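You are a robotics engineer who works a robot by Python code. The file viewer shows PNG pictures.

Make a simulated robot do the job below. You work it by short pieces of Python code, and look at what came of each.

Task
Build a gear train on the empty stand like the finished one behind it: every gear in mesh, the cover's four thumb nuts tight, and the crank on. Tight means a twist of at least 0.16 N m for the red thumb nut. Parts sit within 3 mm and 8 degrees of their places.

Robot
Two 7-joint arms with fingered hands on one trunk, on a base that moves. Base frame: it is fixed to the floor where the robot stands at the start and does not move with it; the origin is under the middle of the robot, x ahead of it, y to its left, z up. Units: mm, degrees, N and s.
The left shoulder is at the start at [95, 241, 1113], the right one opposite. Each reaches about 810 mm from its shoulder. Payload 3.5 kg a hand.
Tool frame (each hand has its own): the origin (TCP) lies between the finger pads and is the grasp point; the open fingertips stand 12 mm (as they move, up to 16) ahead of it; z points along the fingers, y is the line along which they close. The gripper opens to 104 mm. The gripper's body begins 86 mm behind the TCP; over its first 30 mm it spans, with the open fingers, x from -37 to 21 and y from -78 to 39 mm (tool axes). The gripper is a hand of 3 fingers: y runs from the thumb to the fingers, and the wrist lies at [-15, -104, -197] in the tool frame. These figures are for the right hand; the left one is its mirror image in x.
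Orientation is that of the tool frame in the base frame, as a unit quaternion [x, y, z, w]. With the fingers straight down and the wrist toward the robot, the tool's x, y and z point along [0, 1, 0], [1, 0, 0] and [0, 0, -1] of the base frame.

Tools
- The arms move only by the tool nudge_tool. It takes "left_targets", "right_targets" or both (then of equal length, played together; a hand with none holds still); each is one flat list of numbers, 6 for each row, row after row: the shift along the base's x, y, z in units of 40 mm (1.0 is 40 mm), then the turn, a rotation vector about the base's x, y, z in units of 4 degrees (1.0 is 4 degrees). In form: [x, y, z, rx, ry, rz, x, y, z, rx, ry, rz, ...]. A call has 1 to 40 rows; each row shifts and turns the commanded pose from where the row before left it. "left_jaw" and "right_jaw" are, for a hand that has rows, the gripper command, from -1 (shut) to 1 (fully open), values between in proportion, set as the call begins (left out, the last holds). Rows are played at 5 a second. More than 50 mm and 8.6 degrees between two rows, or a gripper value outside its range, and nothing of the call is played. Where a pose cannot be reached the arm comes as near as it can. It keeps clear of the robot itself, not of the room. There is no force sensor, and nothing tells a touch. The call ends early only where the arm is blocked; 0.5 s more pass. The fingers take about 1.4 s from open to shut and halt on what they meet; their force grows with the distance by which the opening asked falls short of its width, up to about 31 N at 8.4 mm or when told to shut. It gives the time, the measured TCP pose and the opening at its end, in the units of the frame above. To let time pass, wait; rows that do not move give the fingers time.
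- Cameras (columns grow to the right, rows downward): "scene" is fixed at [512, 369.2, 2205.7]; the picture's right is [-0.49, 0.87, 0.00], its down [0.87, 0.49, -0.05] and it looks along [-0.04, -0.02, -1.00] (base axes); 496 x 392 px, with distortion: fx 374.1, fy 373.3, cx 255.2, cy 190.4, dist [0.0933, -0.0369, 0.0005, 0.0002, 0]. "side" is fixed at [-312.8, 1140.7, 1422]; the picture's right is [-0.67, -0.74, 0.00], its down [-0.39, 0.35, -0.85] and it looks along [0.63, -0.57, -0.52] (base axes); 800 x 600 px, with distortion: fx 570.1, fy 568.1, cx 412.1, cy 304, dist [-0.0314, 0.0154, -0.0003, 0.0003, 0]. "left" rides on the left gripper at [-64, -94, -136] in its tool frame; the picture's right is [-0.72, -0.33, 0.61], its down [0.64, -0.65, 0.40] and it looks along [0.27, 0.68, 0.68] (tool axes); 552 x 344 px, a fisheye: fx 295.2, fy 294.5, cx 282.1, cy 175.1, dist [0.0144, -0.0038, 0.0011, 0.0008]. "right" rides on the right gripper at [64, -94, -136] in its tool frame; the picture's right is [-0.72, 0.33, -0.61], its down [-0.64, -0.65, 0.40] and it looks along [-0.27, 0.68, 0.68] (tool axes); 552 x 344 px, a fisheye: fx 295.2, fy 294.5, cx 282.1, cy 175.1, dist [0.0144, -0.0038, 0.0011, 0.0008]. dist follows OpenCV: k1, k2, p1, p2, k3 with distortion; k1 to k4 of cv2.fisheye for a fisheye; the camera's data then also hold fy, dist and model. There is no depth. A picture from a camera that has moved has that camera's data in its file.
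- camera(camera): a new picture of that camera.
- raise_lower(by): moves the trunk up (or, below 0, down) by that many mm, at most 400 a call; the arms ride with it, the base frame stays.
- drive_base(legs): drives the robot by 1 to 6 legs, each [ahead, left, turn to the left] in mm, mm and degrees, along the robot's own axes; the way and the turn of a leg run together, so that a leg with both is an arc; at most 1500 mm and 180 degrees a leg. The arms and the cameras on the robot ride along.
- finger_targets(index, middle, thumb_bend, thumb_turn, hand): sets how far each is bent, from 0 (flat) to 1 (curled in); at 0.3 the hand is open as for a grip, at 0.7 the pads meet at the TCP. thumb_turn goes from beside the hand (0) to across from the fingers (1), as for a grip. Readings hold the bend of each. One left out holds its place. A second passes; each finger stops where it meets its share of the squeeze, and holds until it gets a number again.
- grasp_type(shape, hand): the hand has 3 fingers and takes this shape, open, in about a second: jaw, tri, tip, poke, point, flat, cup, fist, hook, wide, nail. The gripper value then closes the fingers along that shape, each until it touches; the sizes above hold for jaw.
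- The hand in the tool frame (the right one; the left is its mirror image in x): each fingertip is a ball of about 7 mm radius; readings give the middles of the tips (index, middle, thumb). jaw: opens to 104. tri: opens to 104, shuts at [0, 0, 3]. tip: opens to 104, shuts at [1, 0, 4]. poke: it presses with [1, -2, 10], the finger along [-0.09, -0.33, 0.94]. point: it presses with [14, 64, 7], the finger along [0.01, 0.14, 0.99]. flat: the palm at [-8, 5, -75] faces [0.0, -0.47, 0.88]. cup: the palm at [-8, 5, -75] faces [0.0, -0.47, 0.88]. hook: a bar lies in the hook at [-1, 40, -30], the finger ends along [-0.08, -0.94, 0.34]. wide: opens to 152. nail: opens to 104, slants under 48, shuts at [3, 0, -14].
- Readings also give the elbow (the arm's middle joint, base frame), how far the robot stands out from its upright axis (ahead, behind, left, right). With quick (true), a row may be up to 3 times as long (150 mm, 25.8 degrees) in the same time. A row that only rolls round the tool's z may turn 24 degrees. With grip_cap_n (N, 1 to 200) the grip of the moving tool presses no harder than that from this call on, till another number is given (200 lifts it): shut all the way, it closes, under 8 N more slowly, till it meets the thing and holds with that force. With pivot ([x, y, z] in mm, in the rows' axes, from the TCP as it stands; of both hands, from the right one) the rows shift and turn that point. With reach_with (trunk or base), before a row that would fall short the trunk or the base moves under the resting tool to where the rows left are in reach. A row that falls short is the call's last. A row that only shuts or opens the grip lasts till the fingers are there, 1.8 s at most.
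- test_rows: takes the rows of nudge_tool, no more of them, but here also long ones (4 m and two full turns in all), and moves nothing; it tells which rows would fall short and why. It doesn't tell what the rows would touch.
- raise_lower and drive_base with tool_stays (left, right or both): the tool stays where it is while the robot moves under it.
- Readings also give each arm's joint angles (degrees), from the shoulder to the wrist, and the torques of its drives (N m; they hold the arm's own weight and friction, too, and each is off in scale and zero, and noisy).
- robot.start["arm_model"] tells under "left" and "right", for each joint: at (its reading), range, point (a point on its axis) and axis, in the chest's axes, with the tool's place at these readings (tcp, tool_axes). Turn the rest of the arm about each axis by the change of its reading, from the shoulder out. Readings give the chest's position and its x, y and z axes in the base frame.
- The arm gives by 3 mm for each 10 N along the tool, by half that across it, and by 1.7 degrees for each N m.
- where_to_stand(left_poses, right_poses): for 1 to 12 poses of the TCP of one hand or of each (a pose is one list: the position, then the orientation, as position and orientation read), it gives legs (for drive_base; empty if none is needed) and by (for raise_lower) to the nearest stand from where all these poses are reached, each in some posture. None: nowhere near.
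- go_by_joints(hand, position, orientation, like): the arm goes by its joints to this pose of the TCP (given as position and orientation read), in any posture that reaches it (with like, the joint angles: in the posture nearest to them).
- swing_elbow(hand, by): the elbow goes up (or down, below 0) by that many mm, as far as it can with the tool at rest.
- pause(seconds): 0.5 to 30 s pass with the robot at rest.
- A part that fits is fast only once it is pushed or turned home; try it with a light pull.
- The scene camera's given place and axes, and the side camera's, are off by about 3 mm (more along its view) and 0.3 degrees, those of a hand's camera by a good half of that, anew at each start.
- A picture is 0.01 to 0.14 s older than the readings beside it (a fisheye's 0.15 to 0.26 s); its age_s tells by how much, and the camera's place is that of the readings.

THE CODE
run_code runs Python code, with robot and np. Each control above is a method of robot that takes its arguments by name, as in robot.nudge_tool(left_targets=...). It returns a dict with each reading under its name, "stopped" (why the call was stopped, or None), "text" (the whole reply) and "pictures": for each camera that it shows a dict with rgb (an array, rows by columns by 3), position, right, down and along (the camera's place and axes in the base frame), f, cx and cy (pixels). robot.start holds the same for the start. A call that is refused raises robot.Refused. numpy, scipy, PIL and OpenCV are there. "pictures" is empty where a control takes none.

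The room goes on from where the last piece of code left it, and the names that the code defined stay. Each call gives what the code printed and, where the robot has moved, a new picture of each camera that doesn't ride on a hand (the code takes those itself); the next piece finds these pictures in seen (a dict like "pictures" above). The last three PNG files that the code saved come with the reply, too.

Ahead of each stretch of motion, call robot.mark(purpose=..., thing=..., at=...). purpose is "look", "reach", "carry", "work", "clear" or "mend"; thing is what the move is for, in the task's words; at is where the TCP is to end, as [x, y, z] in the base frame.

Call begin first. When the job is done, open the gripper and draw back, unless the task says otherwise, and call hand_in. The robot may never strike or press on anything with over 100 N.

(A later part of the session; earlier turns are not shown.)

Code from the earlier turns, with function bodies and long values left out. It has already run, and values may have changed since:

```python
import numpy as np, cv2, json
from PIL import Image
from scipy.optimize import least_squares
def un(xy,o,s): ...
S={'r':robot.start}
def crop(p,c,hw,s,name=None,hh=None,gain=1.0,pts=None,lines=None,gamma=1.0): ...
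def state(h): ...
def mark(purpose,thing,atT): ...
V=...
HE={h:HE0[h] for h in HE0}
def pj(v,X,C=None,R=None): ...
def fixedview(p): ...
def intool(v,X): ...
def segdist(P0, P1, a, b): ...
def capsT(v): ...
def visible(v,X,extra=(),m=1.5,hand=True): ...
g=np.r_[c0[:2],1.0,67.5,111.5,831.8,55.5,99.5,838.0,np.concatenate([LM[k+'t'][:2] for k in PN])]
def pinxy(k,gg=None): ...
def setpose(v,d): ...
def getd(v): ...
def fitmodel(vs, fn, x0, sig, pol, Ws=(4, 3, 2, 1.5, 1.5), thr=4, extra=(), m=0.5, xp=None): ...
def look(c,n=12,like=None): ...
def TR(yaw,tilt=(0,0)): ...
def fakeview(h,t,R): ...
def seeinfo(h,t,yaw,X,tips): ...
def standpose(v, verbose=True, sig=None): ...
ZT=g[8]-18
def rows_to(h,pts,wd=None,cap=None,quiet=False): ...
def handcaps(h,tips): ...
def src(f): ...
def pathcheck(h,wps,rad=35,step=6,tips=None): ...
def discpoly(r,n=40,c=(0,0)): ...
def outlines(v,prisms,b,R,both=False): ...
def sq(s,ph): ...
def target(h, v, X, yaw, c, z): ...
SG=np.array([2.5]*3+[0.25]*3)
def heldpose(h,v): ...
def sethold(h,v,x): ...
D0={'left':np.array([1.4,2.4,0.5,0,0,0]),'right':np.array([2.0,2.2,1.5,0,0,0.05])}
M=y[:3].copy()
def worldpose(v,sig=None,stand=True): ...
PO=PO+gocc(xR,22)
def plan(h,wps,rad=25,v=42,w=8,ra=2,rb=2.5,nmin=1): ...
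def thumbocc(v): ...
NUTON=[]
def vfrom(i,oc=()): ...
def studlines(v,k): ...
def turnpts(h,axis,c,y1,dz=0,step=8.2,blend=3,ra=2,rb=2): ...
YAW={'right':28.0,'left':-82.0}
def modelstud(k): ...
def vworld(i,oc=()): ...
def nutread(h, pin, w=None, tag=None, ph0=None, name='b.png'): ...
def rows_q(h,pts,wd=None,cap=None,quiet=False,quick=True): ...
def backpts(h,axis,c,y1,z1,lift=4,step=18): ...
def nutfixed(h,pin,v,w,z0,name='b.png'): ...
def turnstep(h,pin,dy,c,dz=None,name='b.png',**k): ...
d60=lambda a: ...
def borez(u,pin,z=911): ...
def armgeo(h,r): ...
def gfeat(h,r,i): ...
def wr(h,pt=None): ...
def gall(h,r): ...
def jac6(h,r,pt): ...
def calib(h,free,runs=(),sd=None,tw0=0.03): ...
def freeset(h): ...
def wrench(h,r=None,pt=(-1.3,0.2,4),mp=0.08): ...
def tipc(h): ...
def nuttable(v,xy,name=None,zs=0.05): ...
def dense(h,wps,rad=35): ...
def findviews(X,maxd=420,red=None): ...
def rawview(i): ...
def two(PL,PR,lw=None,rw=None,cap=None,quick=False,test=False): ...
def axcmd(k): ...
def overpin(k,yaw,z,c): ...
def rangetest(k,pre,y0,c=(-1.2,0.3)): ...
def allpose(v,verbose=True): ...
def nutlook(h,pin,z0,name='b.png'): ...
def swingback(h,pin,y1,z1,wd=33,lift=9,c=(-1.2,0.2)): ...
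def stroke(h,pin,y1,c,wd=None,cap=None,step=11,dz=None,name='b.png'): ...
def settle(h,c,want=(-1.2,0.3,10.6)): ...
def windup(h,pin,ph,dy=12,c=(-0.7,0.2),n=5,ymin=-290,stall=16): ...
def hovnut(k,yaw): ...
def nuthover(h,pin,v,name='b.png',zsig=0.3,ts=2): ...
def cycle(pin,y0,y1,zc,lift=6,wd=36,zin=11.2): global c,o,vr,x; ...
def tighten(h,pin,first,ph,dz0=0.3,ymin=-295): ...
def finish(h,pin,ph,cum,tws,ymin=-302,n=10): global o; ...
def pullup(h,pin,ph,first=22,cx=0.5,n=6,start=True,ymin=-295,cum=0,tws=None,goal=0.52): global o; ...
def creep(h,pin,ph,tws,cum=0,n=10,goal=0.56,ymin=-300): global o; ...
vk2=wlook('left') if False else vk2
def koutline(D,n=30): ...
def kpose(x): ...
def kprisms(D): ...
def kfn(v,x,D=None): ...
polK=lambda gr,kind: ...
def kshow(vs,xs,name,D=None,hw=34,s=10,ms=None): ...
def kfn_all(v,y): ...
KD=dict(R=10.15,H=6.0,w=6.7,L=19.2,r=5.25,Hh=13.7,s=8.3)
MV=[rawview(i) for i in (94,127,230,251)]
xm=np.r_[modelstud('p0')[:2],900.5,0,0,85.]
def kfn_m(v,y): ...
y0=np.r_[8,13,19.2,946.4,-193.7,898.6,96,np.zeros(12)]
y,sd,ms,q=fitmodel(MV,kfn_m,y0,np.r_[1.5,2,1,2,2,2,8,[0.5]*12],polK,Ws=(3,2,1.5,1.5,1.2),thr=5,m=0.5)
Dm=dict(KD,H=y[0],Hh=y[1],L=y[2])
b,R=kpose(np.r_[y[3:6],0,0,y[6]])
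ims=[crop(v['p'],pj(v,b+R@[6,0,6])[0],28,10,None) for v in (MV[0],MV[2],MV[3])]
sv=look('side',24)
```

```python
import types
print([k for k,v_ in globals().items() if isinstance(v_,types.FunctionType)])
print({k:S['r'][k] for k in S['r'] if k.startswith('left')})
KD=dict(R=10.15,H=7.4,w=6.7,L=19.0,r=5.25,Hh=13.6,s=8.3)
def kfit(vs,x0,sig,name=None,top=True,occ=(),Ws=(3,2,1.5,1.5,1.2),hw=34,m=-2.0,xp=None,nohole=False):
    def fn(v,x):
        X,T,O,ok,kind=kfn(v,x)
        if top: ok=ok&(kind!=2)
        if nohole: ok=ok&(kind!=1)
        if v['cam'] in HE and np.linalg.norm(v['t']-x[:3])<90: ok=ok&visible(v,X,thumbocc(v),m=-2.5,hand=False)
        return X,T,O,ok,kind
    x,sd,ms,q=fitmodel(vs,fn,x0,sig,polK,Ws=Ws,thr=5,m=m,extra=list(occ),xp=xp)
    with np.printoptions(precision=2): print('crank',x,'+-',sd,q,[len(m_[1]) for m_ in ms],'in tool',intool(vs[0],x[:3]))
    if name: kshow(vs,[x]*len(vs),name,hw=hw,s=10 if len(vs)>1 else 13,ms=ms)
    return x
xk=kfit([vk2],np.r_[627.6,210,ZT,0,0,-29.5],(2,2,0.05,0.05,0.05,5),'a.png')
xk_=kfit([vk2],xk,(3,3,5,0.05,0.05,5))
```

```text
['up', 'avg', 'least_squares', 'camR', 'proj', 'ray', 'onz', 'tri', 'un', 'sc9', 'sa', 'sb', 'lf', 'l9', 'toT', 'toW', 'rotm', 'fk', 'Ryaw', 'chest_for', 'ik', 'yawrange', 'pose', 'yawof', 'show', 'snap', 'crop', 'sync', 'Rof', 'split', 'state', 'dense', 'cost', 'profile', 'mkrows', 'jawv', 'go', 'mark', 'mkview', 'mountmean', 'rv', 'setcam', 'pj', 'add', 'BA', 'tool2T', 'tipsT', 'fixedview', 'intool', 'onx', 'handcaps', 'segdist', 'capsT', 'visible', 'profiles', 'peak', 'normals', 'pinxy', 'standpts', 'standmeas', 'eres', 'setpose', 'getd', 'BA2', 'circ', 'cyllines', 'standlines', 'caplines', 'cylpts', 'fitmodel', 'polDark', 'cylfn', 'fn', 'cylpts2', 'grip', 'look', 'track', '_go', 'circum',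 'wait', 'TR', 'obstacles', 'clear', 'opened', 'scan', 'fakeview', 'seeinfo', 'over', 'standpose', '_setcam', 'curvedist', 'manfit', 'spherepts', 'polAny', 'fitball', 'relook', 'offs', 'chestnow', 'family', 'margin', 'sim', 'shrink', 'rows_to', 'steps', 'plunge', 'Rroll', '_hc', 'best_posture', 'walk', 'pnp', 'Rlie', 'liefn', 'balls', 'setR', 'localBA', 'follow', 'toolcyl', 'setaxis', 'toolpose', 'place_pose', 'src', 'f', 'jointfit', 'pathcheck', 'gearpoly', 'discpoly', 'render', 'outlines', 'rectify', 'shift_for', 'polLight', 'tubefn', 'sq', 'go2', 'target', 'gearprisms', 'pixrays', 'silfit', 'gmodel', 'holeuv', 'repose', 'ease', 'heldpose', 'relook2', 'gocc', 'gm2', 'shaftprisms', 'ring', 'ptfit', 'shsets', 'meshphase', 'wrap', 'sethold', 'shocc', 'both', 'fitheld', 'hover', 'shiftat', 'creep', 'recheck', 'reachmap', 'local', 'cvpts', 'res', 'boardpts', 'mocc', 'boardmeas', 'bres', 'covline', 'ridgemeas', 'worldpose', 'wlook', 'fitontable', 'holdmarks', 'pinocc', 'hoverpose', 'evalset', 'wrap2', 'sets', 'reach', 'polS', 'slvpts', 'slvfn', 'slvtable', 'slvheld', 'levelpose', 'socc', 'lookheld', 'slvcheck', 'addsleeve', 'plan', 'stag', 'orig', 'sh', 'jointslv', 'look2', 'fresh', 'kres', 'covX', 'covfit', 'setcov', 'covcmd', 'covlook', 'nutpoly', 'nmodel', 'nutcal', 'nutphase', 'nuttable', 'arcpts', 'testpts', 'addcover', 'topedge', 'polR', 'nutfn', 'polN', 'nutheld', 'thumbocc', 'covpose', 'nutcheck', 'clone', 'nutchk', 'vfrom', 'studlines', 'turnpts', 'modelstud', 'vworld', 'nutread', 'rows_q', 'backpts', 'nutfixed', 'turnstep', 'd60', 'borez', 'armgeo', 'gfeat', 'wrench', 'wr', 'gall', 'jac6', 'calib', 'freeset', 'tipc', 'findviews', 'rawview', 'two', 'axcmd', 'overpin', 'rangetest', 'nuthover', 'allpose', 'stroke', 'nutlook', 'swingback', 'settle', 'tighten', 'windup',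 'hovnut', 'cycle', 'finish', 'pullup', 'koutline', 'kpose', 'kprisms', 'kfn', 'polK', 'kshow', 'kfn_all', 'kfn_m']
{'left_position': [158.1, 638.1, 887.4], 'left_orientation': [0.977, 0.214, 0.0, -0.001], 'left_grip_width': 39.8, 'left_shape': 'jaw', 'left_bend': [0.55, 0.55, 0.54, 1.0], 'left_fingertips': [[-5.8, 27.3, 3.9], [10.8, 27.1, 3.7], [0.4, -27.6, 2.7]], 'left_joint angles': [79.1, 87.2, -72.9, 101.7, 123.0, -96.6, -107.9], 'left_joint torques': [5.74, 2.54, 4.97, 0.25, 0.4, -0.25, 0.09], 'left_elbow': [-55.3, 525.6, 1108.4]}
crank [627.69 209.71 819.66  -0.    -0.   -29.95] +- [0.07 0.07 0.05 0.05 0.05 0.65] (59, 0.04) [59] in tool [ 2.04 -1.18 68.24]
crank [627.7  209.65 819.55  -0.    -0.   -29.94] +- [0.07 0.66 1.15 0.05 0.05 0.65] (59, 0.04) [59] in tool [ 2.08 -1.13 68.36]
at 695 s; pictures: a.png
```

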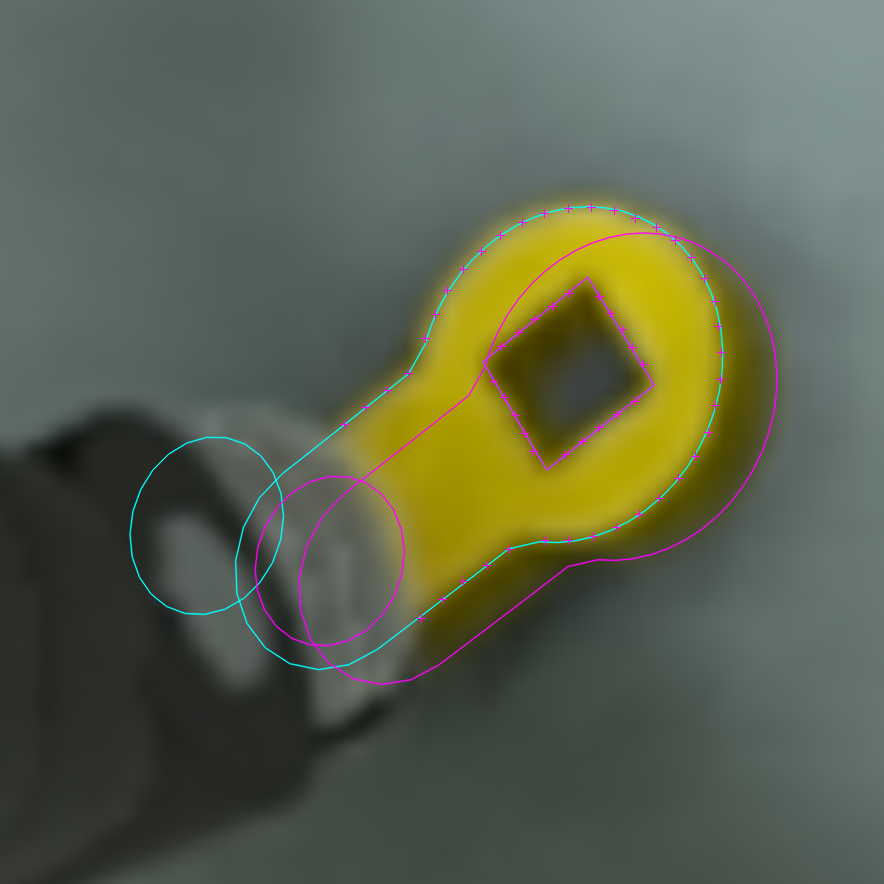

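```python
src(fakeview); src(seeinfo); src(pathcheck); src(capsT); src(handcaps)
XS=np.r_[pinxy('p0'),907.]
for p,yw in [((752,-485,965),26),((752,-485,950),26),((760,-470,950),15),((780,-470,950),26),((800,-440,950),10),((743,-619,951),9),((760,-520,945),30),((800,-480,945),35)]:
    try:
        u=fakeview('right',np.array(p,float),yw); d=XS-u['C']; print(p,yw,'px',pj(u,XS)[0].round(),'dist %.0f'%np.linalg.norm(d),'from bearing %.0f'%np.degrees(np.arctan2(-d[1],-d[0])),'elev %.0f'%np.degrees(np.arcsin(-d[2]/np.linalg.norm(d))),visible(u,XS[None]+np.array([[0,0,0],[0,0,20],[14,14,20],[0,0,-8]]),m=2))
    except Exception as e: print(p,e)
```

```text
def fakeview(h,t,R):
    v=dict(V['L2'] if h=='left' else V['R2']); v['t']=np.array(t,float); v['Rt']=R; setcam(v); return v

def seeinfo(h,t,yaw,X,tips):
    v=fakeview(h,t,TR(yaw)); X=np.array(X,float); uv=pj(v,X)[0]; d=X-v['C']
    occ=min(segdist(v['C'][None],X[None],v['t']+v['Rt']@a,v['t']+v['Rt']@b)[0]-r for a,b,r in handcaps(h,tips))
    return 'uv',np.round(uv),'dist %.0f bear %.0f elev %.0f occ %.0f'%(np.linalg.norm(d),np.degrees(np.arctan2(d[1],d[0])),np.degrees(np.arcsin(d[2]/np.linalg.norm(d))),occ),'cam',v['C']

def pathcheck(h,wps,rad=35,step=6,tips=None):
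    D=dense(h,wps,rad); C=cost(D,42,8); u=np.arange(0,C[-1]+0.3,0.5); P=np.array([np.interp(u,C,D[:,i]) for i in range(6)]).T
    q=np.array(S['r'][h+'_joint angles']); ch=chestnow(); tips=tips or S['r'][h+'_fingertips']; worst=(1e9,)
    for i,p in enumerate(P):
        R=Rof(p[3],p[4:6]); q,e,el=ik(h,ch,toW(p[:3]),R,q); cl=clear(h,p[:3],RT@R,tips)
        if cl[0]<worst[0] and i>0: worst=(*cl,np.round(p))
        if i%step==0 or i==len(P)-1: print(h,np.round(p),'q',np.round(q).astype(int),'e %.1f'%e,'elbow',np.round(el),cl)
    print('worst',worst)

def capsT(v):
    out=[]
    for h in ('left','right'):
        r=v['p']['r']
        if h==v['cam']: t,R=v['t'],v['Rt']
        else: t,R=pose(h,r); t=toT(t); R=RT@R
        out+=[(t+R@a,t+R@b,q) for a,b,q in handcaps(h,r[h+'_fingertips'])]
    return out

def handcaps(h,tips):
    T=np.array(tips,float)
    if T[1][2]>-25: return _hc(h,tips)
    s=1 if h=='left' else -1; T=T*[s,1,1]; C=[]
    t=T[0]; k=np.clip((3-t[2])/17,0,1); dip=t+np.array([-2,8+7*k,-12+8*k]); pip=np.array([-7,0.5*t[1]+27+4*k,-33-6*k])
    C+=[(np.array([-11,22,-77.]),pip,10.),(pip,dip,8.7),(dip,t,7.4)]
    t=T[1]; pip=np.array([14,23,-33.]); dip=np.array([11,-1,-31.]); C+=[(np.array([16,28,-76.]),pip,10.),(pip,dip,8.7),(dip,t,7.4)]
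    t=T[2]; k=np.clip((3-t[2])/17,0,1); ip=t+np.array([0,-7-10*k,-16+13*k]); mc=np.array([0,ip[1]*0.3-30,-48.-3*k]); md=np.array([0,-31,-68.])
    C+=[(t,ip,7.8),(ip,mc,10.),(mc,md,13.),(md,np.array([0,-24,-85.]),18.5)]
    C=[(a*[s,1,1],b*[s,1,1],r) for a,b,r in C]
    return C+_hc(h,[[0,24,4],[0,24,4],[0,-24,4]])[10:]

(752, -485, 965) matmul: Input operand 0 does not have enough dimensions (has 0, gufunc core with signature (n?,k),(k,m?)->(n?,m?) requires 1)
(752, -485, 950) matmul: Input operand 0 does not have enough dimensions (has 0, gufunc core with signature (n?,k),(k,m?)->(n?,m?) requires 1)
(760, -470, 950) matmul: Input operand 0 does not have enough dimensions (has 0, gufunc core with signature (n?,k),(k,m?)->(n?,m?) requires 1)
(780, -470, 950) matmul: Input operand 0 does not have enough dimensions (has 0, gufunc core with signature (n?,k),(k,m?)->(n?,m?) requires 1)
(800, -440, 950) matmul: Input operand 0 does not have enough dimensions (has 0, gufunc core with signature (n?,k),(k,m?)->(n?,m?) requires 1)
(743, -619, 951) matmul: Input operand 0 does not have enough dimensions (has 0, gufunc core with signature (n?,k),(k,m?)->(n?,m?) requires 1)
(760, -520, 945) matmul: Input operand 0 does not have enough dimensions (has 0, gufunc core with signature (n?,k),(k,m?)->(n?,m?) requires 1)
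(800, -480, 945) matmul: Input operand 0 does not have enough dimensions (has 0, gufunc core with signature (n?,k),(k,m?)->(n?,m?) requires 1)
at 695 s; pictures: none, as the robot has not moved
```

```python
tipsL=[[-6,14,3.5],[11,13.5,3.5],[0,-16,2.5]]; tipsR=S['r']['right_fingertips']
def leftocc(C,X,t,yaw): 
    R=TR(yaw); return min(segdist(C[None],X[None],t+R@a,t+R@b)[0]-r for a,b,r in handcaps('left',tipsL))
for p,yw in [((752,-485,965),26),((752,-485,950),26),((760,-470,950),15),((780,-470,950),26),((800,-450,950),20),((743,-619,951),9),((760,-520,945),30),((800,-480,945),35),((790,-500,940),15),((790,-500,940),30)]:
    info=seeinfo('right',p,yw,XS,tipsR); C=info[-1]
    print(p,yw,info[1],info[2],'left hand clears by',[round(leftocc(C,XS+np.array([0,0,dz]),np.r_[XS[:2]-1.4,907+dz+6],-43.5)) for dz in (0,15)],[round(leftocc(C,XS+np.array([-5,-5,0]),np.r_[XS[:2]-1.4,907+15+6],-43.5))])
```

```text
(752, -485, 965) 26 [137.  80.] dist 262 bear 52 elev -47 occ 28 left hand clears by [7, 7] [10]
(752, -485, 950) 26 [142.  68.] dist 252 bear 52 elev -45 occ 28 left hand clears by [7, 6] [10]
(760, -470, 950) 15 [109.  94.] dist 227 bear 48 elev -51 occ 28 left hand clears by [7, 7] [10]
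(780, -470, 950) 26 [116.  87.] dist 232 bear 57 elev -49 occ 28 left hand clears by [6, 6] [9]
(800, -450, 950) 20 [ 84. 126.] dist 209 bear 58 elev -58 occ 28 left hand clears by [7, 7] [7]
(743, -619, 951) 9 [ 32. -15.] dist 321 bear 66 elev -34 occ 28 left hand clears by [4, 4] [10]
(760, -520, 945) 30 [136.  34.] dist 272 bear 61 elev -39 occ 28 left hand clears by [5, 5] [10]
(800, -480, 945) 35 [116.  66.] dist 239 bear 68 elev -46 occ 28 left hand clears by [5, 5] [7]
(790, -500, 940) 15 [57. 68.] dist 225 bear 64 elev -48 occ 28 left hand clears by [6, 5] [8]
(790, -500, 940) 30 [109.  47.] dist 245 bear 66 elev -43 occ 28 left hand clears by [5, 5] [8]
at 695 s; pictures: none, as the robot has not moved
```

```python
tl=target('left',vk2,xk,-123,(1.8,0),ZT+25); print(tl)
PR=plan('right',[(716,-487,936,-150),(773,-502,940,22)],rad=20,v=42,w=15,ra=2.5,rb=3)
PL=plan('left',[tl],v=42,w=8,ra=3,rb=4,nmin=min(len(PR),10))
print(len(PR),len(PL),two(PL,PR,test=True))
mark('reach','crank',np.r_[tl[:2],tl[2]-11])
r=two(PL,PR,lw=36,quick=True); YAW['right']=22; YAW['left']=-123
vk3=look('left',16); setpose(vk3,D0['left']); xk3=kfit([vk3],xk,(3,3,0.05,0.05,0.05,5),'a.png'); xk3_=kfit([vk3],xk3,(3,3,5,0.05,0.05,5)); wr('left')
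vs1=look('right',24); vs1['occ']=list(PO)+[(np.r_[pinxy(k),900],np.r_[pinxy(k),910],14.5) for k in NUTON]; setpose(vs1,D0['right']); standpose(vs1,sig=SG,verbose=False); allpose(vs1)
crop(vs1['p'],pj(vs1,XS)[0],22,20,'b.png',lines=outlines(vs1,[(sq(7.8,46.5),-10,0.2)],XS,np.eye(3),True))
```

```text
(np.float64(623.3412275147426), np.float64(207.958374438837), np.float64(846.7633581610445), -123, 0, 0)
16 10 (16, 'every row is in reach\nleft fingertips at the last pose, as now bent (base frame): [[164.0, 611.0, 840.0], [179.0, 618.0, 840.0], [146.0, 663.0, 841.0]]\nright fingertips at the last pose, as now bent (base frame): [[836.0, 414.0, 944.0], [853.0, 411.0, 944.0], [832.0, 358.0, 945.0]]')
left T [624.6 207.  844.6] yaw -123.0 tilt [ 0.1 -0.1] w 36.4 elb [ 423.4  325.9 1102.3] q [  75   86  -76  100  121  -91 -112]
right T [ 774.2 -501.5  947.7] yaw 22.2 tilt [-0.  -0.2] w 40.4 elb [ 467.9 -733.1 1166.3] q [ 136   74 -123  123 -101   52 -149]
t 699.1 base T [ 279.8 -208.9] 57.7 chest [ 353.2 -211.8 1122.7] stopped None
crank [627.13 208.21 819.67  -0.     0.   -30.05] +- [0.06 0.07 0.05 0.05 0.05 0.52] (64, 0.08) [64] in tool [ 1.6   0.37 25.43]
crank [627.11 208.74 820.38   0.    -0.   -30.1 ] +- [0.07 0.57 0.76 0.05 0.05 0.52] (64, 0.09) [64] in tool [ 1.29 -0.07 24.72]
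   F   0.2  -0.1  -0.8  M -0.01 -0.00 twist -0.02 +- 0.07  e7  0.01
right all fit [ 1.71  2.34 -0.19  0.05  0.01  0.01] +- [0.11 0.14 0.19] n 296 185 112 tcp [ 775.89 -499.18  947.51]
b.png origin (76, 38) scale 20
at 699 s; pictures: scene, side, a.png, b.png
```

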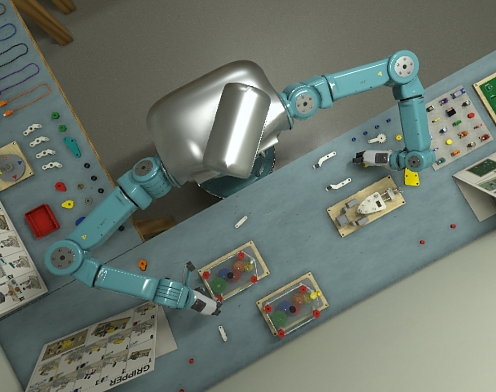

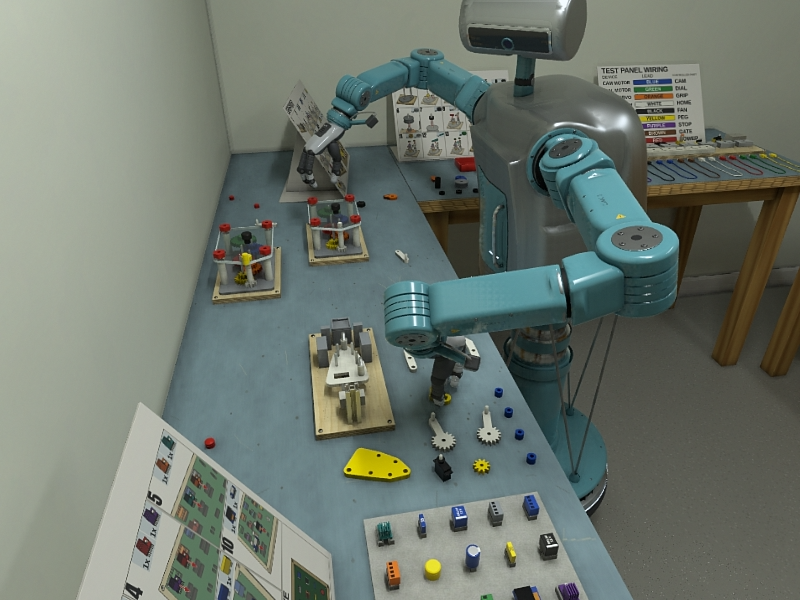

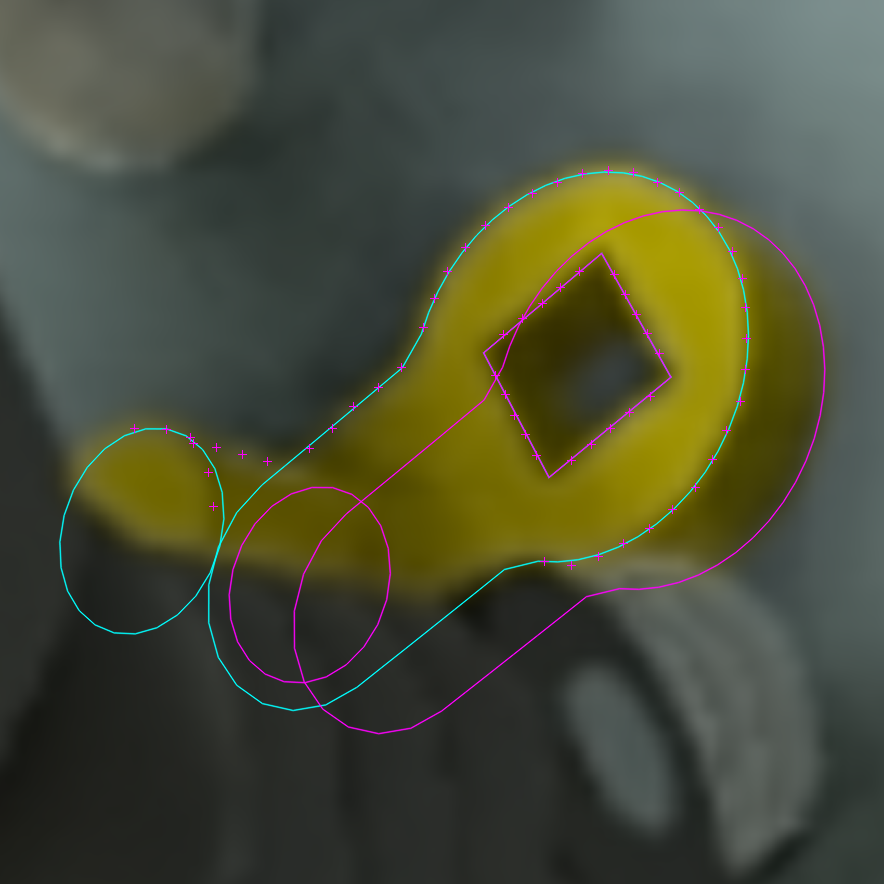

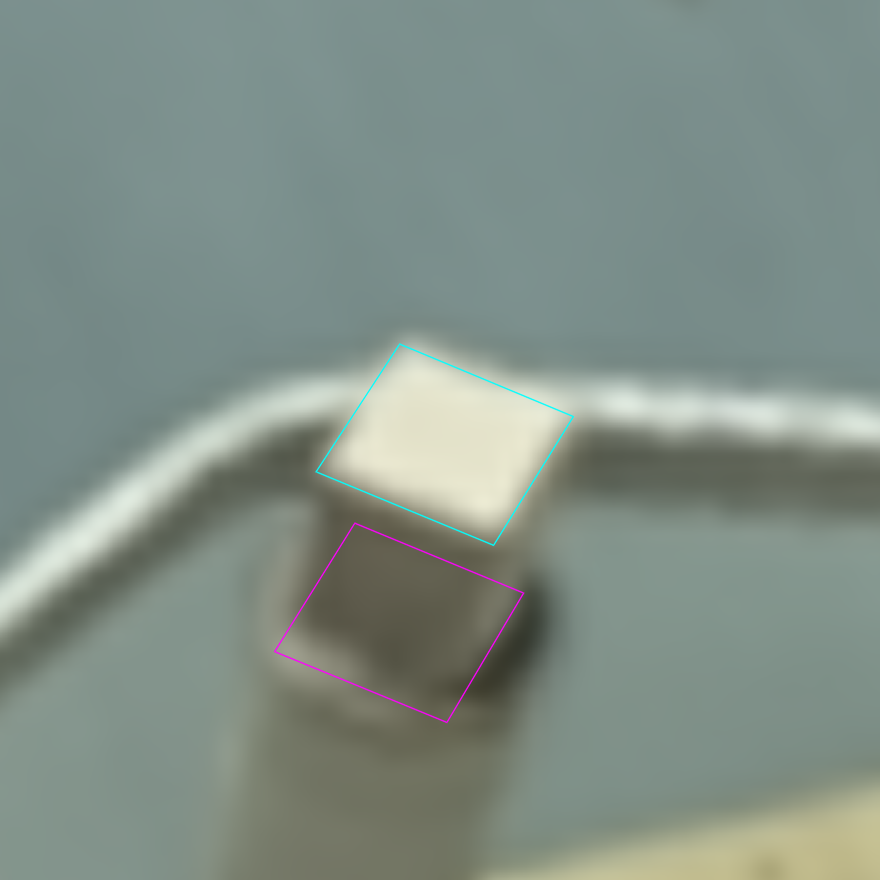

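```python
h='left'; s=state(h); s[3]=YAW[h]; e=s+np.r_[0,0,-12.2,0,0,0]
rows_to(h,[s+(e-s)*f for f in (0.3,0.65,0.9,1.0)],wd=30,quiet=True); wr(h)
vk4=look('left',16); setpose(vk4,D0['left']); print(vk4['t'],S['r']['left_fingertips']); xk4=kfit([vk4],xk3,(3,3,0.05,0.05,0.05,5),'a.png'); xk4_=kfit([vk4],xk4,(3,3,5,0.05,0.05,5))
```

```text
F   0.3  -0.1   2.5  M -0.01  0.01 twist  0.01 +- 0.07  e7 -0.05
[625.1 208.9 833.1] [[-6.0, 21.2, 4.8], [10.4, 21.3, 3.7], [-0.2, -21.8, 3.3]]
crank [626.54 208.3  819.67  -0.    -0.   -30.5 ] +- [0.07 0.08 0.05 0.05 0.05 0.71] (52, 0.09) [52] in tool [ 1.57 -0.27 13.44]
crank [626.53 208.36 819.74   0.    -0.   -30.48] +- [0.07 0.78 0.95 0.05 0.05 0.72] (52, 0.09) [52] in tool [ 1.53 -0.32 13.36]
at 700 s; pictures: scene, side, a.png
```

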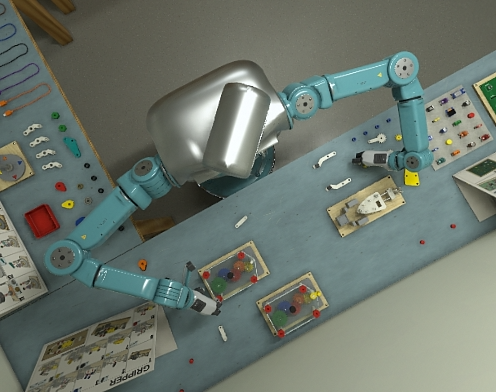

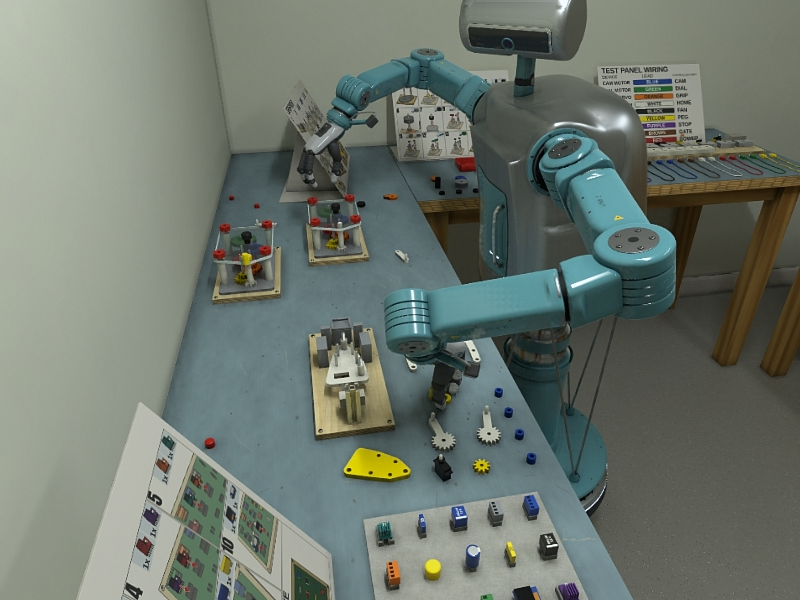

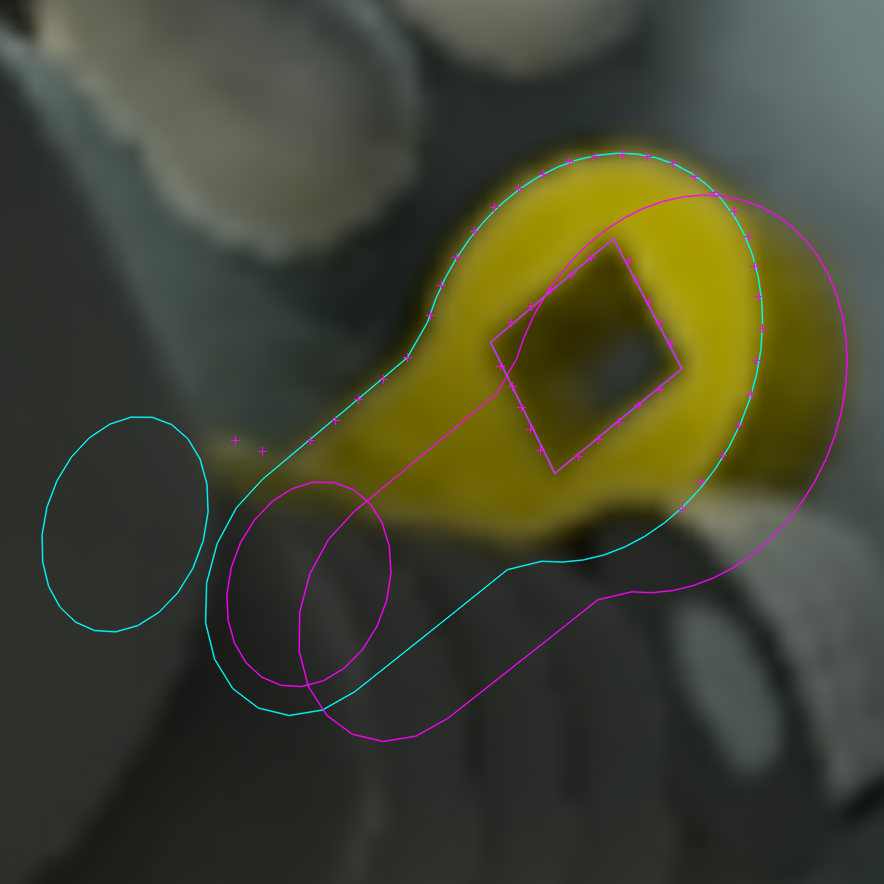

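```python
h='left'; s=state(h); s[3]=YAW[h]; e=s+np.r_[0,0,-0.6,0,0,0]
rows_to(h,[e],quiet=True) if False else None
rows_to(h,[e,e,e,e],wd=0,cap=8,quiet=True); wr(h); print(S['r']['left_grip_width'],S['r']['left_fingertips'],tipc(h))
vk5=look('left',16); setpose(vk5,D0['left']); print(vk5['t']); xk5=kfit([vk5],xk4,(3,3,0.05,1,1,8),'a.png')
```

```text
F   0.8  -2.7   5.1  M -0.03  0.04 twist  0.07 +- 0.07  e7 -0.20
11.0 [[-6.3, 13.7, 4.8], [11.0, 11.0, 3.9], [0.0, -15.8, 3.2]] (array([ 0.4, -0.3]), np.float64(15.507616434802319))
[624.9 207.4 832.9]
crank [626.21 208.1  819.66   0.52  -0.16 -25.03] +- [0.14 0.12 0.05 0.73 0.89 1.33] (39, 0.14) [39] in tool [ 0.75 -1.41 13.23]
at 702 s; pictures: scene, side, a.png
```

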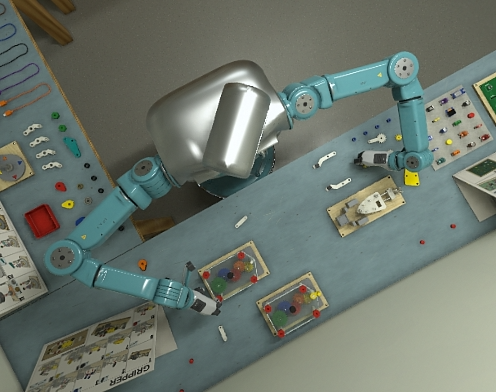

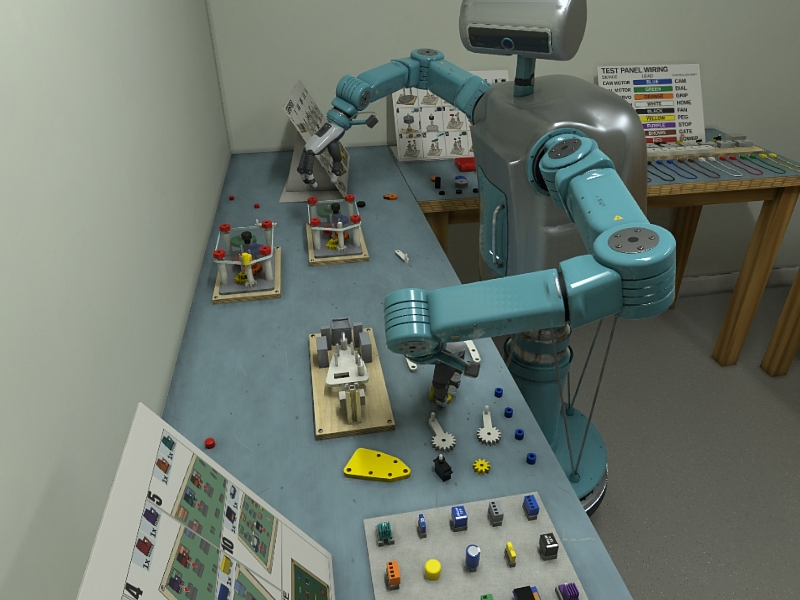

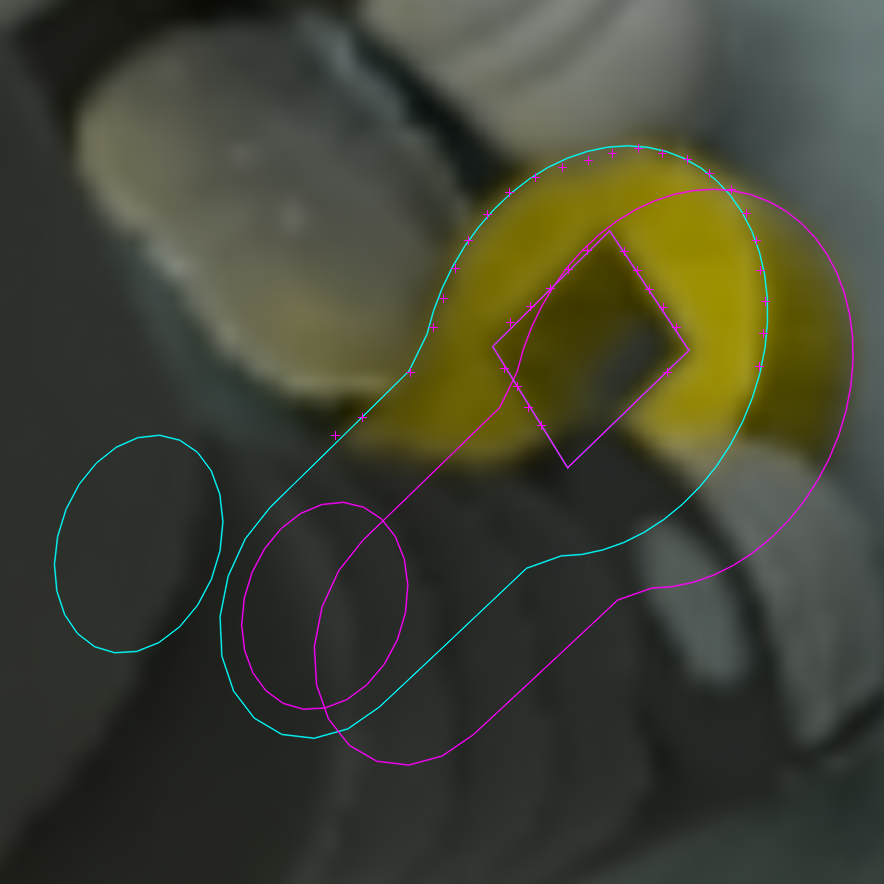

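```python
h='left'; s=state(h); s[3]=YAW[h]; sethold(h,vk5,xk5)
mark('carry','crank',np.r_[XS[:2],914])
rows_to(h,[s+np.r_[0,0,d,0,0,0] for d in (2,7,15,25,32,35)],quiet=True); wr(h); print(S['r']['left_grip_width'],S['r']['left_fingertips'],tipc(h))
vk6=look('left',16); setpose(vk6,D0['left']); print(vk6['t']); xk6=kfit([vk6],heldpose(h,vk6)[:6],(2,2,0.5,3,3,8),'a.png')
sv=look('side',24); crop(sv['p'],(441,385),22,22,'b.png')
```

```text
F  -0.0  -0.1  -1.4  M -0.01  0.01 twist -0.04 +- 0.07  e7  0.03
8.2 [[-5.3, 8.6, 2.4], [11.3, 7.4, 3.9], [-0.1, -11.3, 1.9]] (array([ 2.4, -0. ]), np.float64(11.566152972550887))
[624.2 209.5 865.5]
crank [627.6  211.28 852.23  -1.89  -1.38 -27.16] +- [0.39 0.49 0.49 2.1  2.79 5.48] (14, 0.2) [14] in tool [ 1.8  -3.37 13.27]
b.png origin (419, 363) scale 22
at 703 s; pictures: scene, side, a.png, b.png
```

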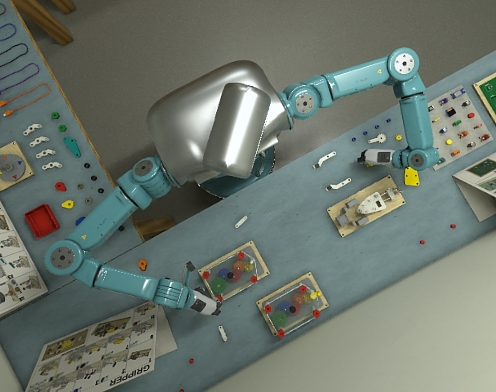

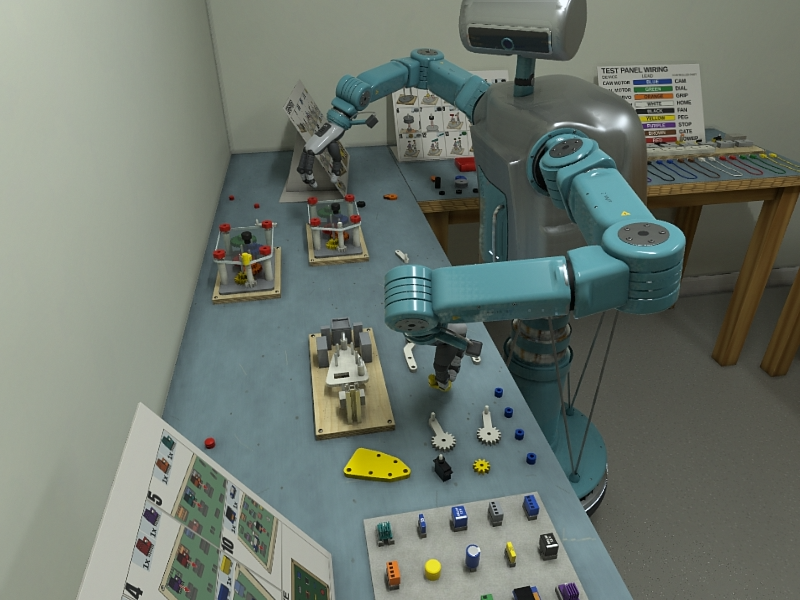

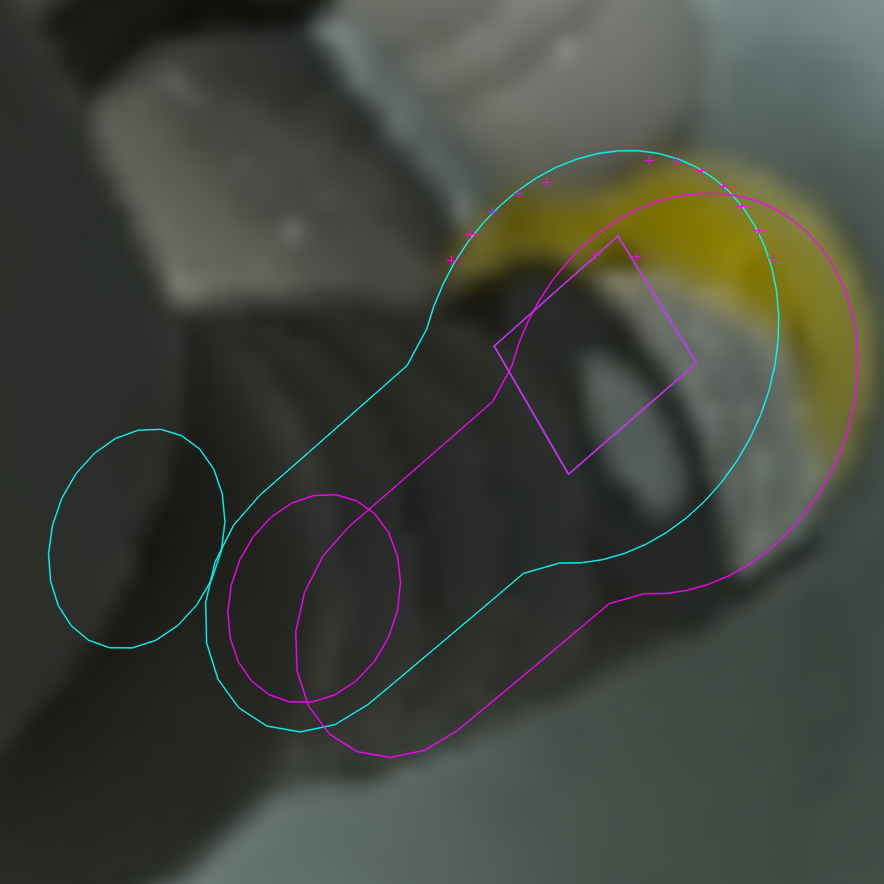

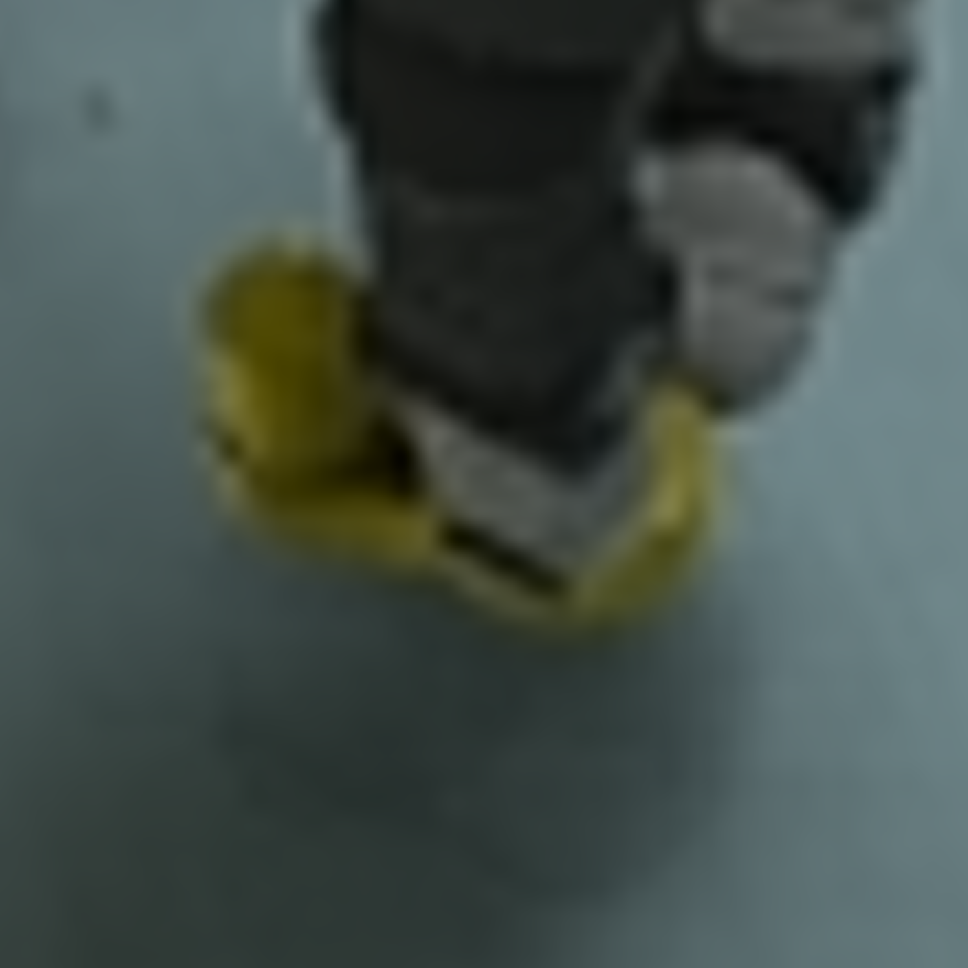

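```python
crop(vk6['p'],pj(vk6,xk6[:3]+[0,0,6])[0],60,8,'a.png',gamma=0.7)
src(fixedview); print(V.keys())
sc=look('scene',24); crop(sc['p'],(358,160),14,30,'b.png')
print(sv['C'],pj(sv,xk6[:3]),pj(sc,xk6[:3]), getd(sv))
```

```text
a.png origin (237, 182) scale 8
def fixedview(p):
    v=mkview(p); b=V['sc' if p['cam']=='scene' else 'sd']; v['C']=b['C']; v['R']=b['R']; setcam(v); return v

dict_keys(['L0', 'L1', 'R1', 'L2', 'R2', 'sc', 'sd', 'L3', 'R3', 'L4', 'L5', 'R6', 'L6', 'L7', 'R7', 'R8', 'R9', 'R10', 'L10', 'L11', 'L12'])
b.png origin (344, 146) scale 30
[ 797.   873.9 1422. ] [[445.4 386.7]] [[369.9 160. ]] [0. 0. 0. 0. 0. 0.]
at 703 s; pictures: a.png, b.png
```

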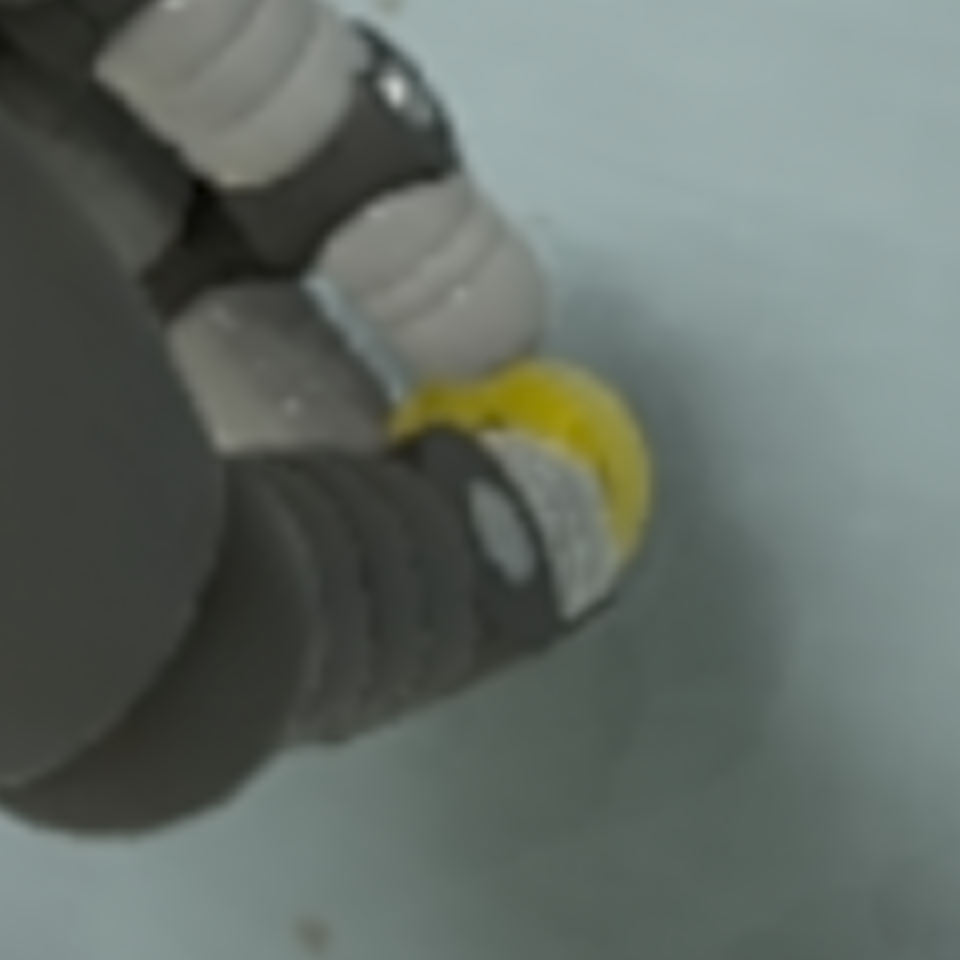

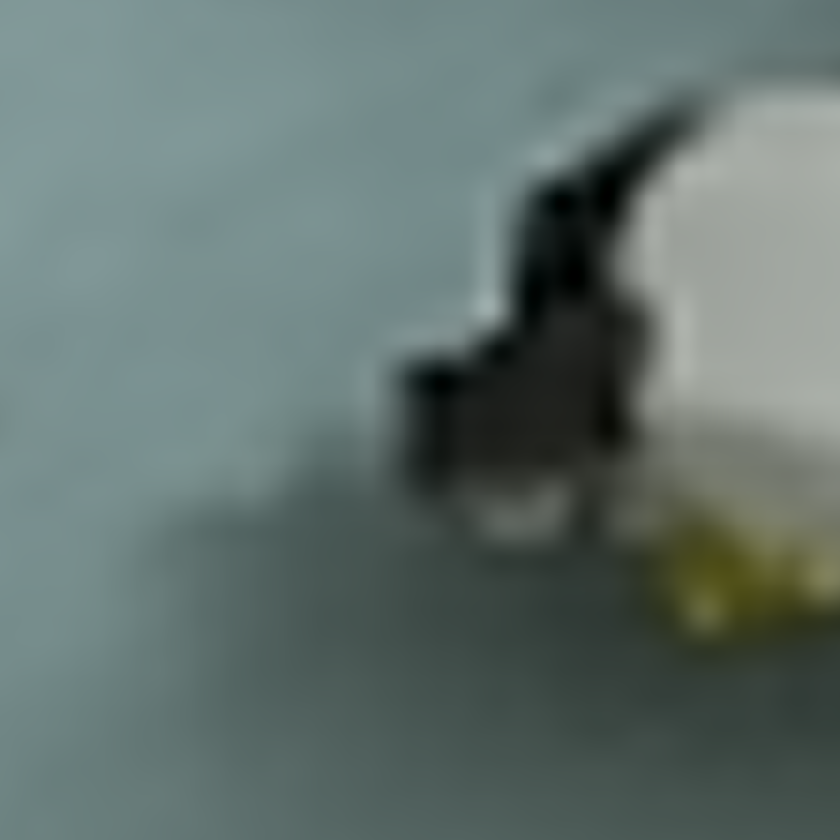

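```python
from scipy.spatial import ConvexHull
from scipy.optimize import minimize
KD=dict(R=10.1,H=7.8,w=6.6,L=19.0,r=5.2,Hh=13.4,s=8.3)
svf=fixedview(sv['p']); offs_=np.array([444.3,396.9])-pj(svf,np.array([626.8,208.3,827.5]))[0]; print('side offset',offs_)
def ksil(v,x,D=None):
    D=D or KD; b,R=kpose(x); out=[]
    arm=np.r_[discpoly(D['w'],24,(D['L'],0)),[[0,D['w']],[0,-D['w']]]]
    for P,z0,z1 in [(discpoly(D['R'],48),0,D['H']),(arm,0,D['H']),(discpoly(D['r'],32,(D['L'],0)),D['H'],D['H']+D['Hh'])]:
        U=pj(v,b+np.r_[np.c_[P,np.full(len(P),z0)],np.c_[P,np.full(len(P),z1)]]@R.T); out.append(ConvexHull(U))
    return out
def sdist(H,q): return np.min([np.max(q@h.equations[:,:2].T+h.equations[:,2],1) for h in H],0)
qL=np.array([un(p,(237,182),8) for p in [(540,361),(580,370),(615,395),(640,435),(651,480),(645,520),(628,555),(392,435),(402,410)]])
qS=np.array([un(p,(419,363),22) for p in [(350,268),(290,240),(230,265),(200,320),(203,380),(205,430),(225,505),(270,545),(340,565),(420,578),(480,612),(560,632),(640,612),(700,555),(718,490),(708,420),(680,385)]])-offs_
def rs(x): return np.r_[sdist(ksil(vk6,x),qL)/0.4,sdist(ksil(svf,x[:6]+np.r_[x[6],0,x[7],0,0,0]),qS)/0.4,x[6:]/0.8]
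sols=[]
for roll in (10,30,50,70):
    for dz in (0,-4):
        ax=np.array([np.cos(np.radians(-30)),np.sin(np.radians(-30))])
        x0=np.r_[xk6[:2],xk6[2]+dz,-roll*ax,-28,0,0]; r_=least_squares(rs,x0,diff_step=None,x_scale=[1,1,1,5,5,5,1,1]); sols.append((r_.cost,r_.x)); b,R=kpose(r_.x)
        print(roll,dz,'cost %.1f'%r_.cost,np.round(r_.x,1),'centre in tool',intool(vk6,b+R[:,2]*4),'up in tool',np.round(R[:,2]@vk6['Rt'],2),'arm in tool',np.round(R[:,0]@vk6['Rt'],2))
xb=min(sols,key=lambda s:s[0])[1]; b,R=kpose(xb)
L1=outlines(vk6,kprisms(KD),b,R,True); L2=[(l[0]+offs_,l[1]) if isinstance(l,tuple) else l+offs_ for l in outlines(svf,kprisms(KD),b+[xb[6],0,xb[7]],R,True)]
Image.fromarray(np.hstack([crop(vk6['p'],(297,242),44,10,None,lines=L1,pts=qL,gamma=0.7),crop(sv['p'],(441,385),20,22,None,lines=L2,pts=qS+offs_,gamma=0.7)])).save('a.png')
```

```text
side offset [1.4 0.1]
10 0 cost 6.0 [626.  209.2 849.3  -9.4  11.1 -26.9   1.2   1. ] centre in tool [ 1.9 -1.7 12.3] up in tool [ 0.1 -0.2 -1. ] arm in tool [ 1.  -0.1  0.1]
10 -4 cost 6.0 [626.  209.2 849.3  -9.4  11.1 -26.9   1.2   1. ] centre in tool [ 1.9 -1.7 12.3] up in tool [ 0.1 -0.2 -1. ] arm in tool [ 1.  -0.1  0.1]
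30 0 cost 6.0 [626.  209.2 849.3  -9.4  11.1 -26.9   1.2   1. ] centre in tool [ 1.9 -1.7 12.3] up in tool [ 0.1 -0.2 -1. ] arm in tool [ 1.  -0.1  0.1]
30 -4 cost 6.0 [626.  209.2 849.3  -9.4  11.1 -26.9   1.2   1. ] centre in tool [ 1.9 -1.7 12.3] up in tool [ 0.1 -0.2 -1. ] arm in tool [ 1.  -0.1  0.1]
50 0 cost 35.3 [625.8 211.1 858.5 -76.6  24.4 -40.3   3.    0.1] centre in tool [-0.6 -6.1  6.4] up in tool [-0.3 -0.9 -0.2] arm in tool [ 0.9 -0.2 -0.4]
50 -4 cost 35.3 [625.8 211.1 858.5 -76.6  24.3 -40.2   3.    0.1] centre in tool [-0.6 -6.1  6.4] up in tool [-0.3 -0.9 -0.2] arm in tool [ 0.9 -0.2 -0.4]
70 0 cost 34.5 [626.  211.2 858.6 -77.6  20.1 -37.7   3.1   0.2] centre in tool [-0.7 -6.1  6.2] up in tool [-0.3 -0.9 -0.2] arm in tool [ 0.9 -0.2 -0.4]
70 -4 cost 34.5 [626.  211.2 858.6 -77.6  20.1 -37.8   3.1   0.2] centre in tool [-0.7 -6.1  6.2] up in tool [-0.3 -0.9 -0.2] arm in tool [ 0.9 -0.2 -0.4]
at 703 s; pictures: a.png
```

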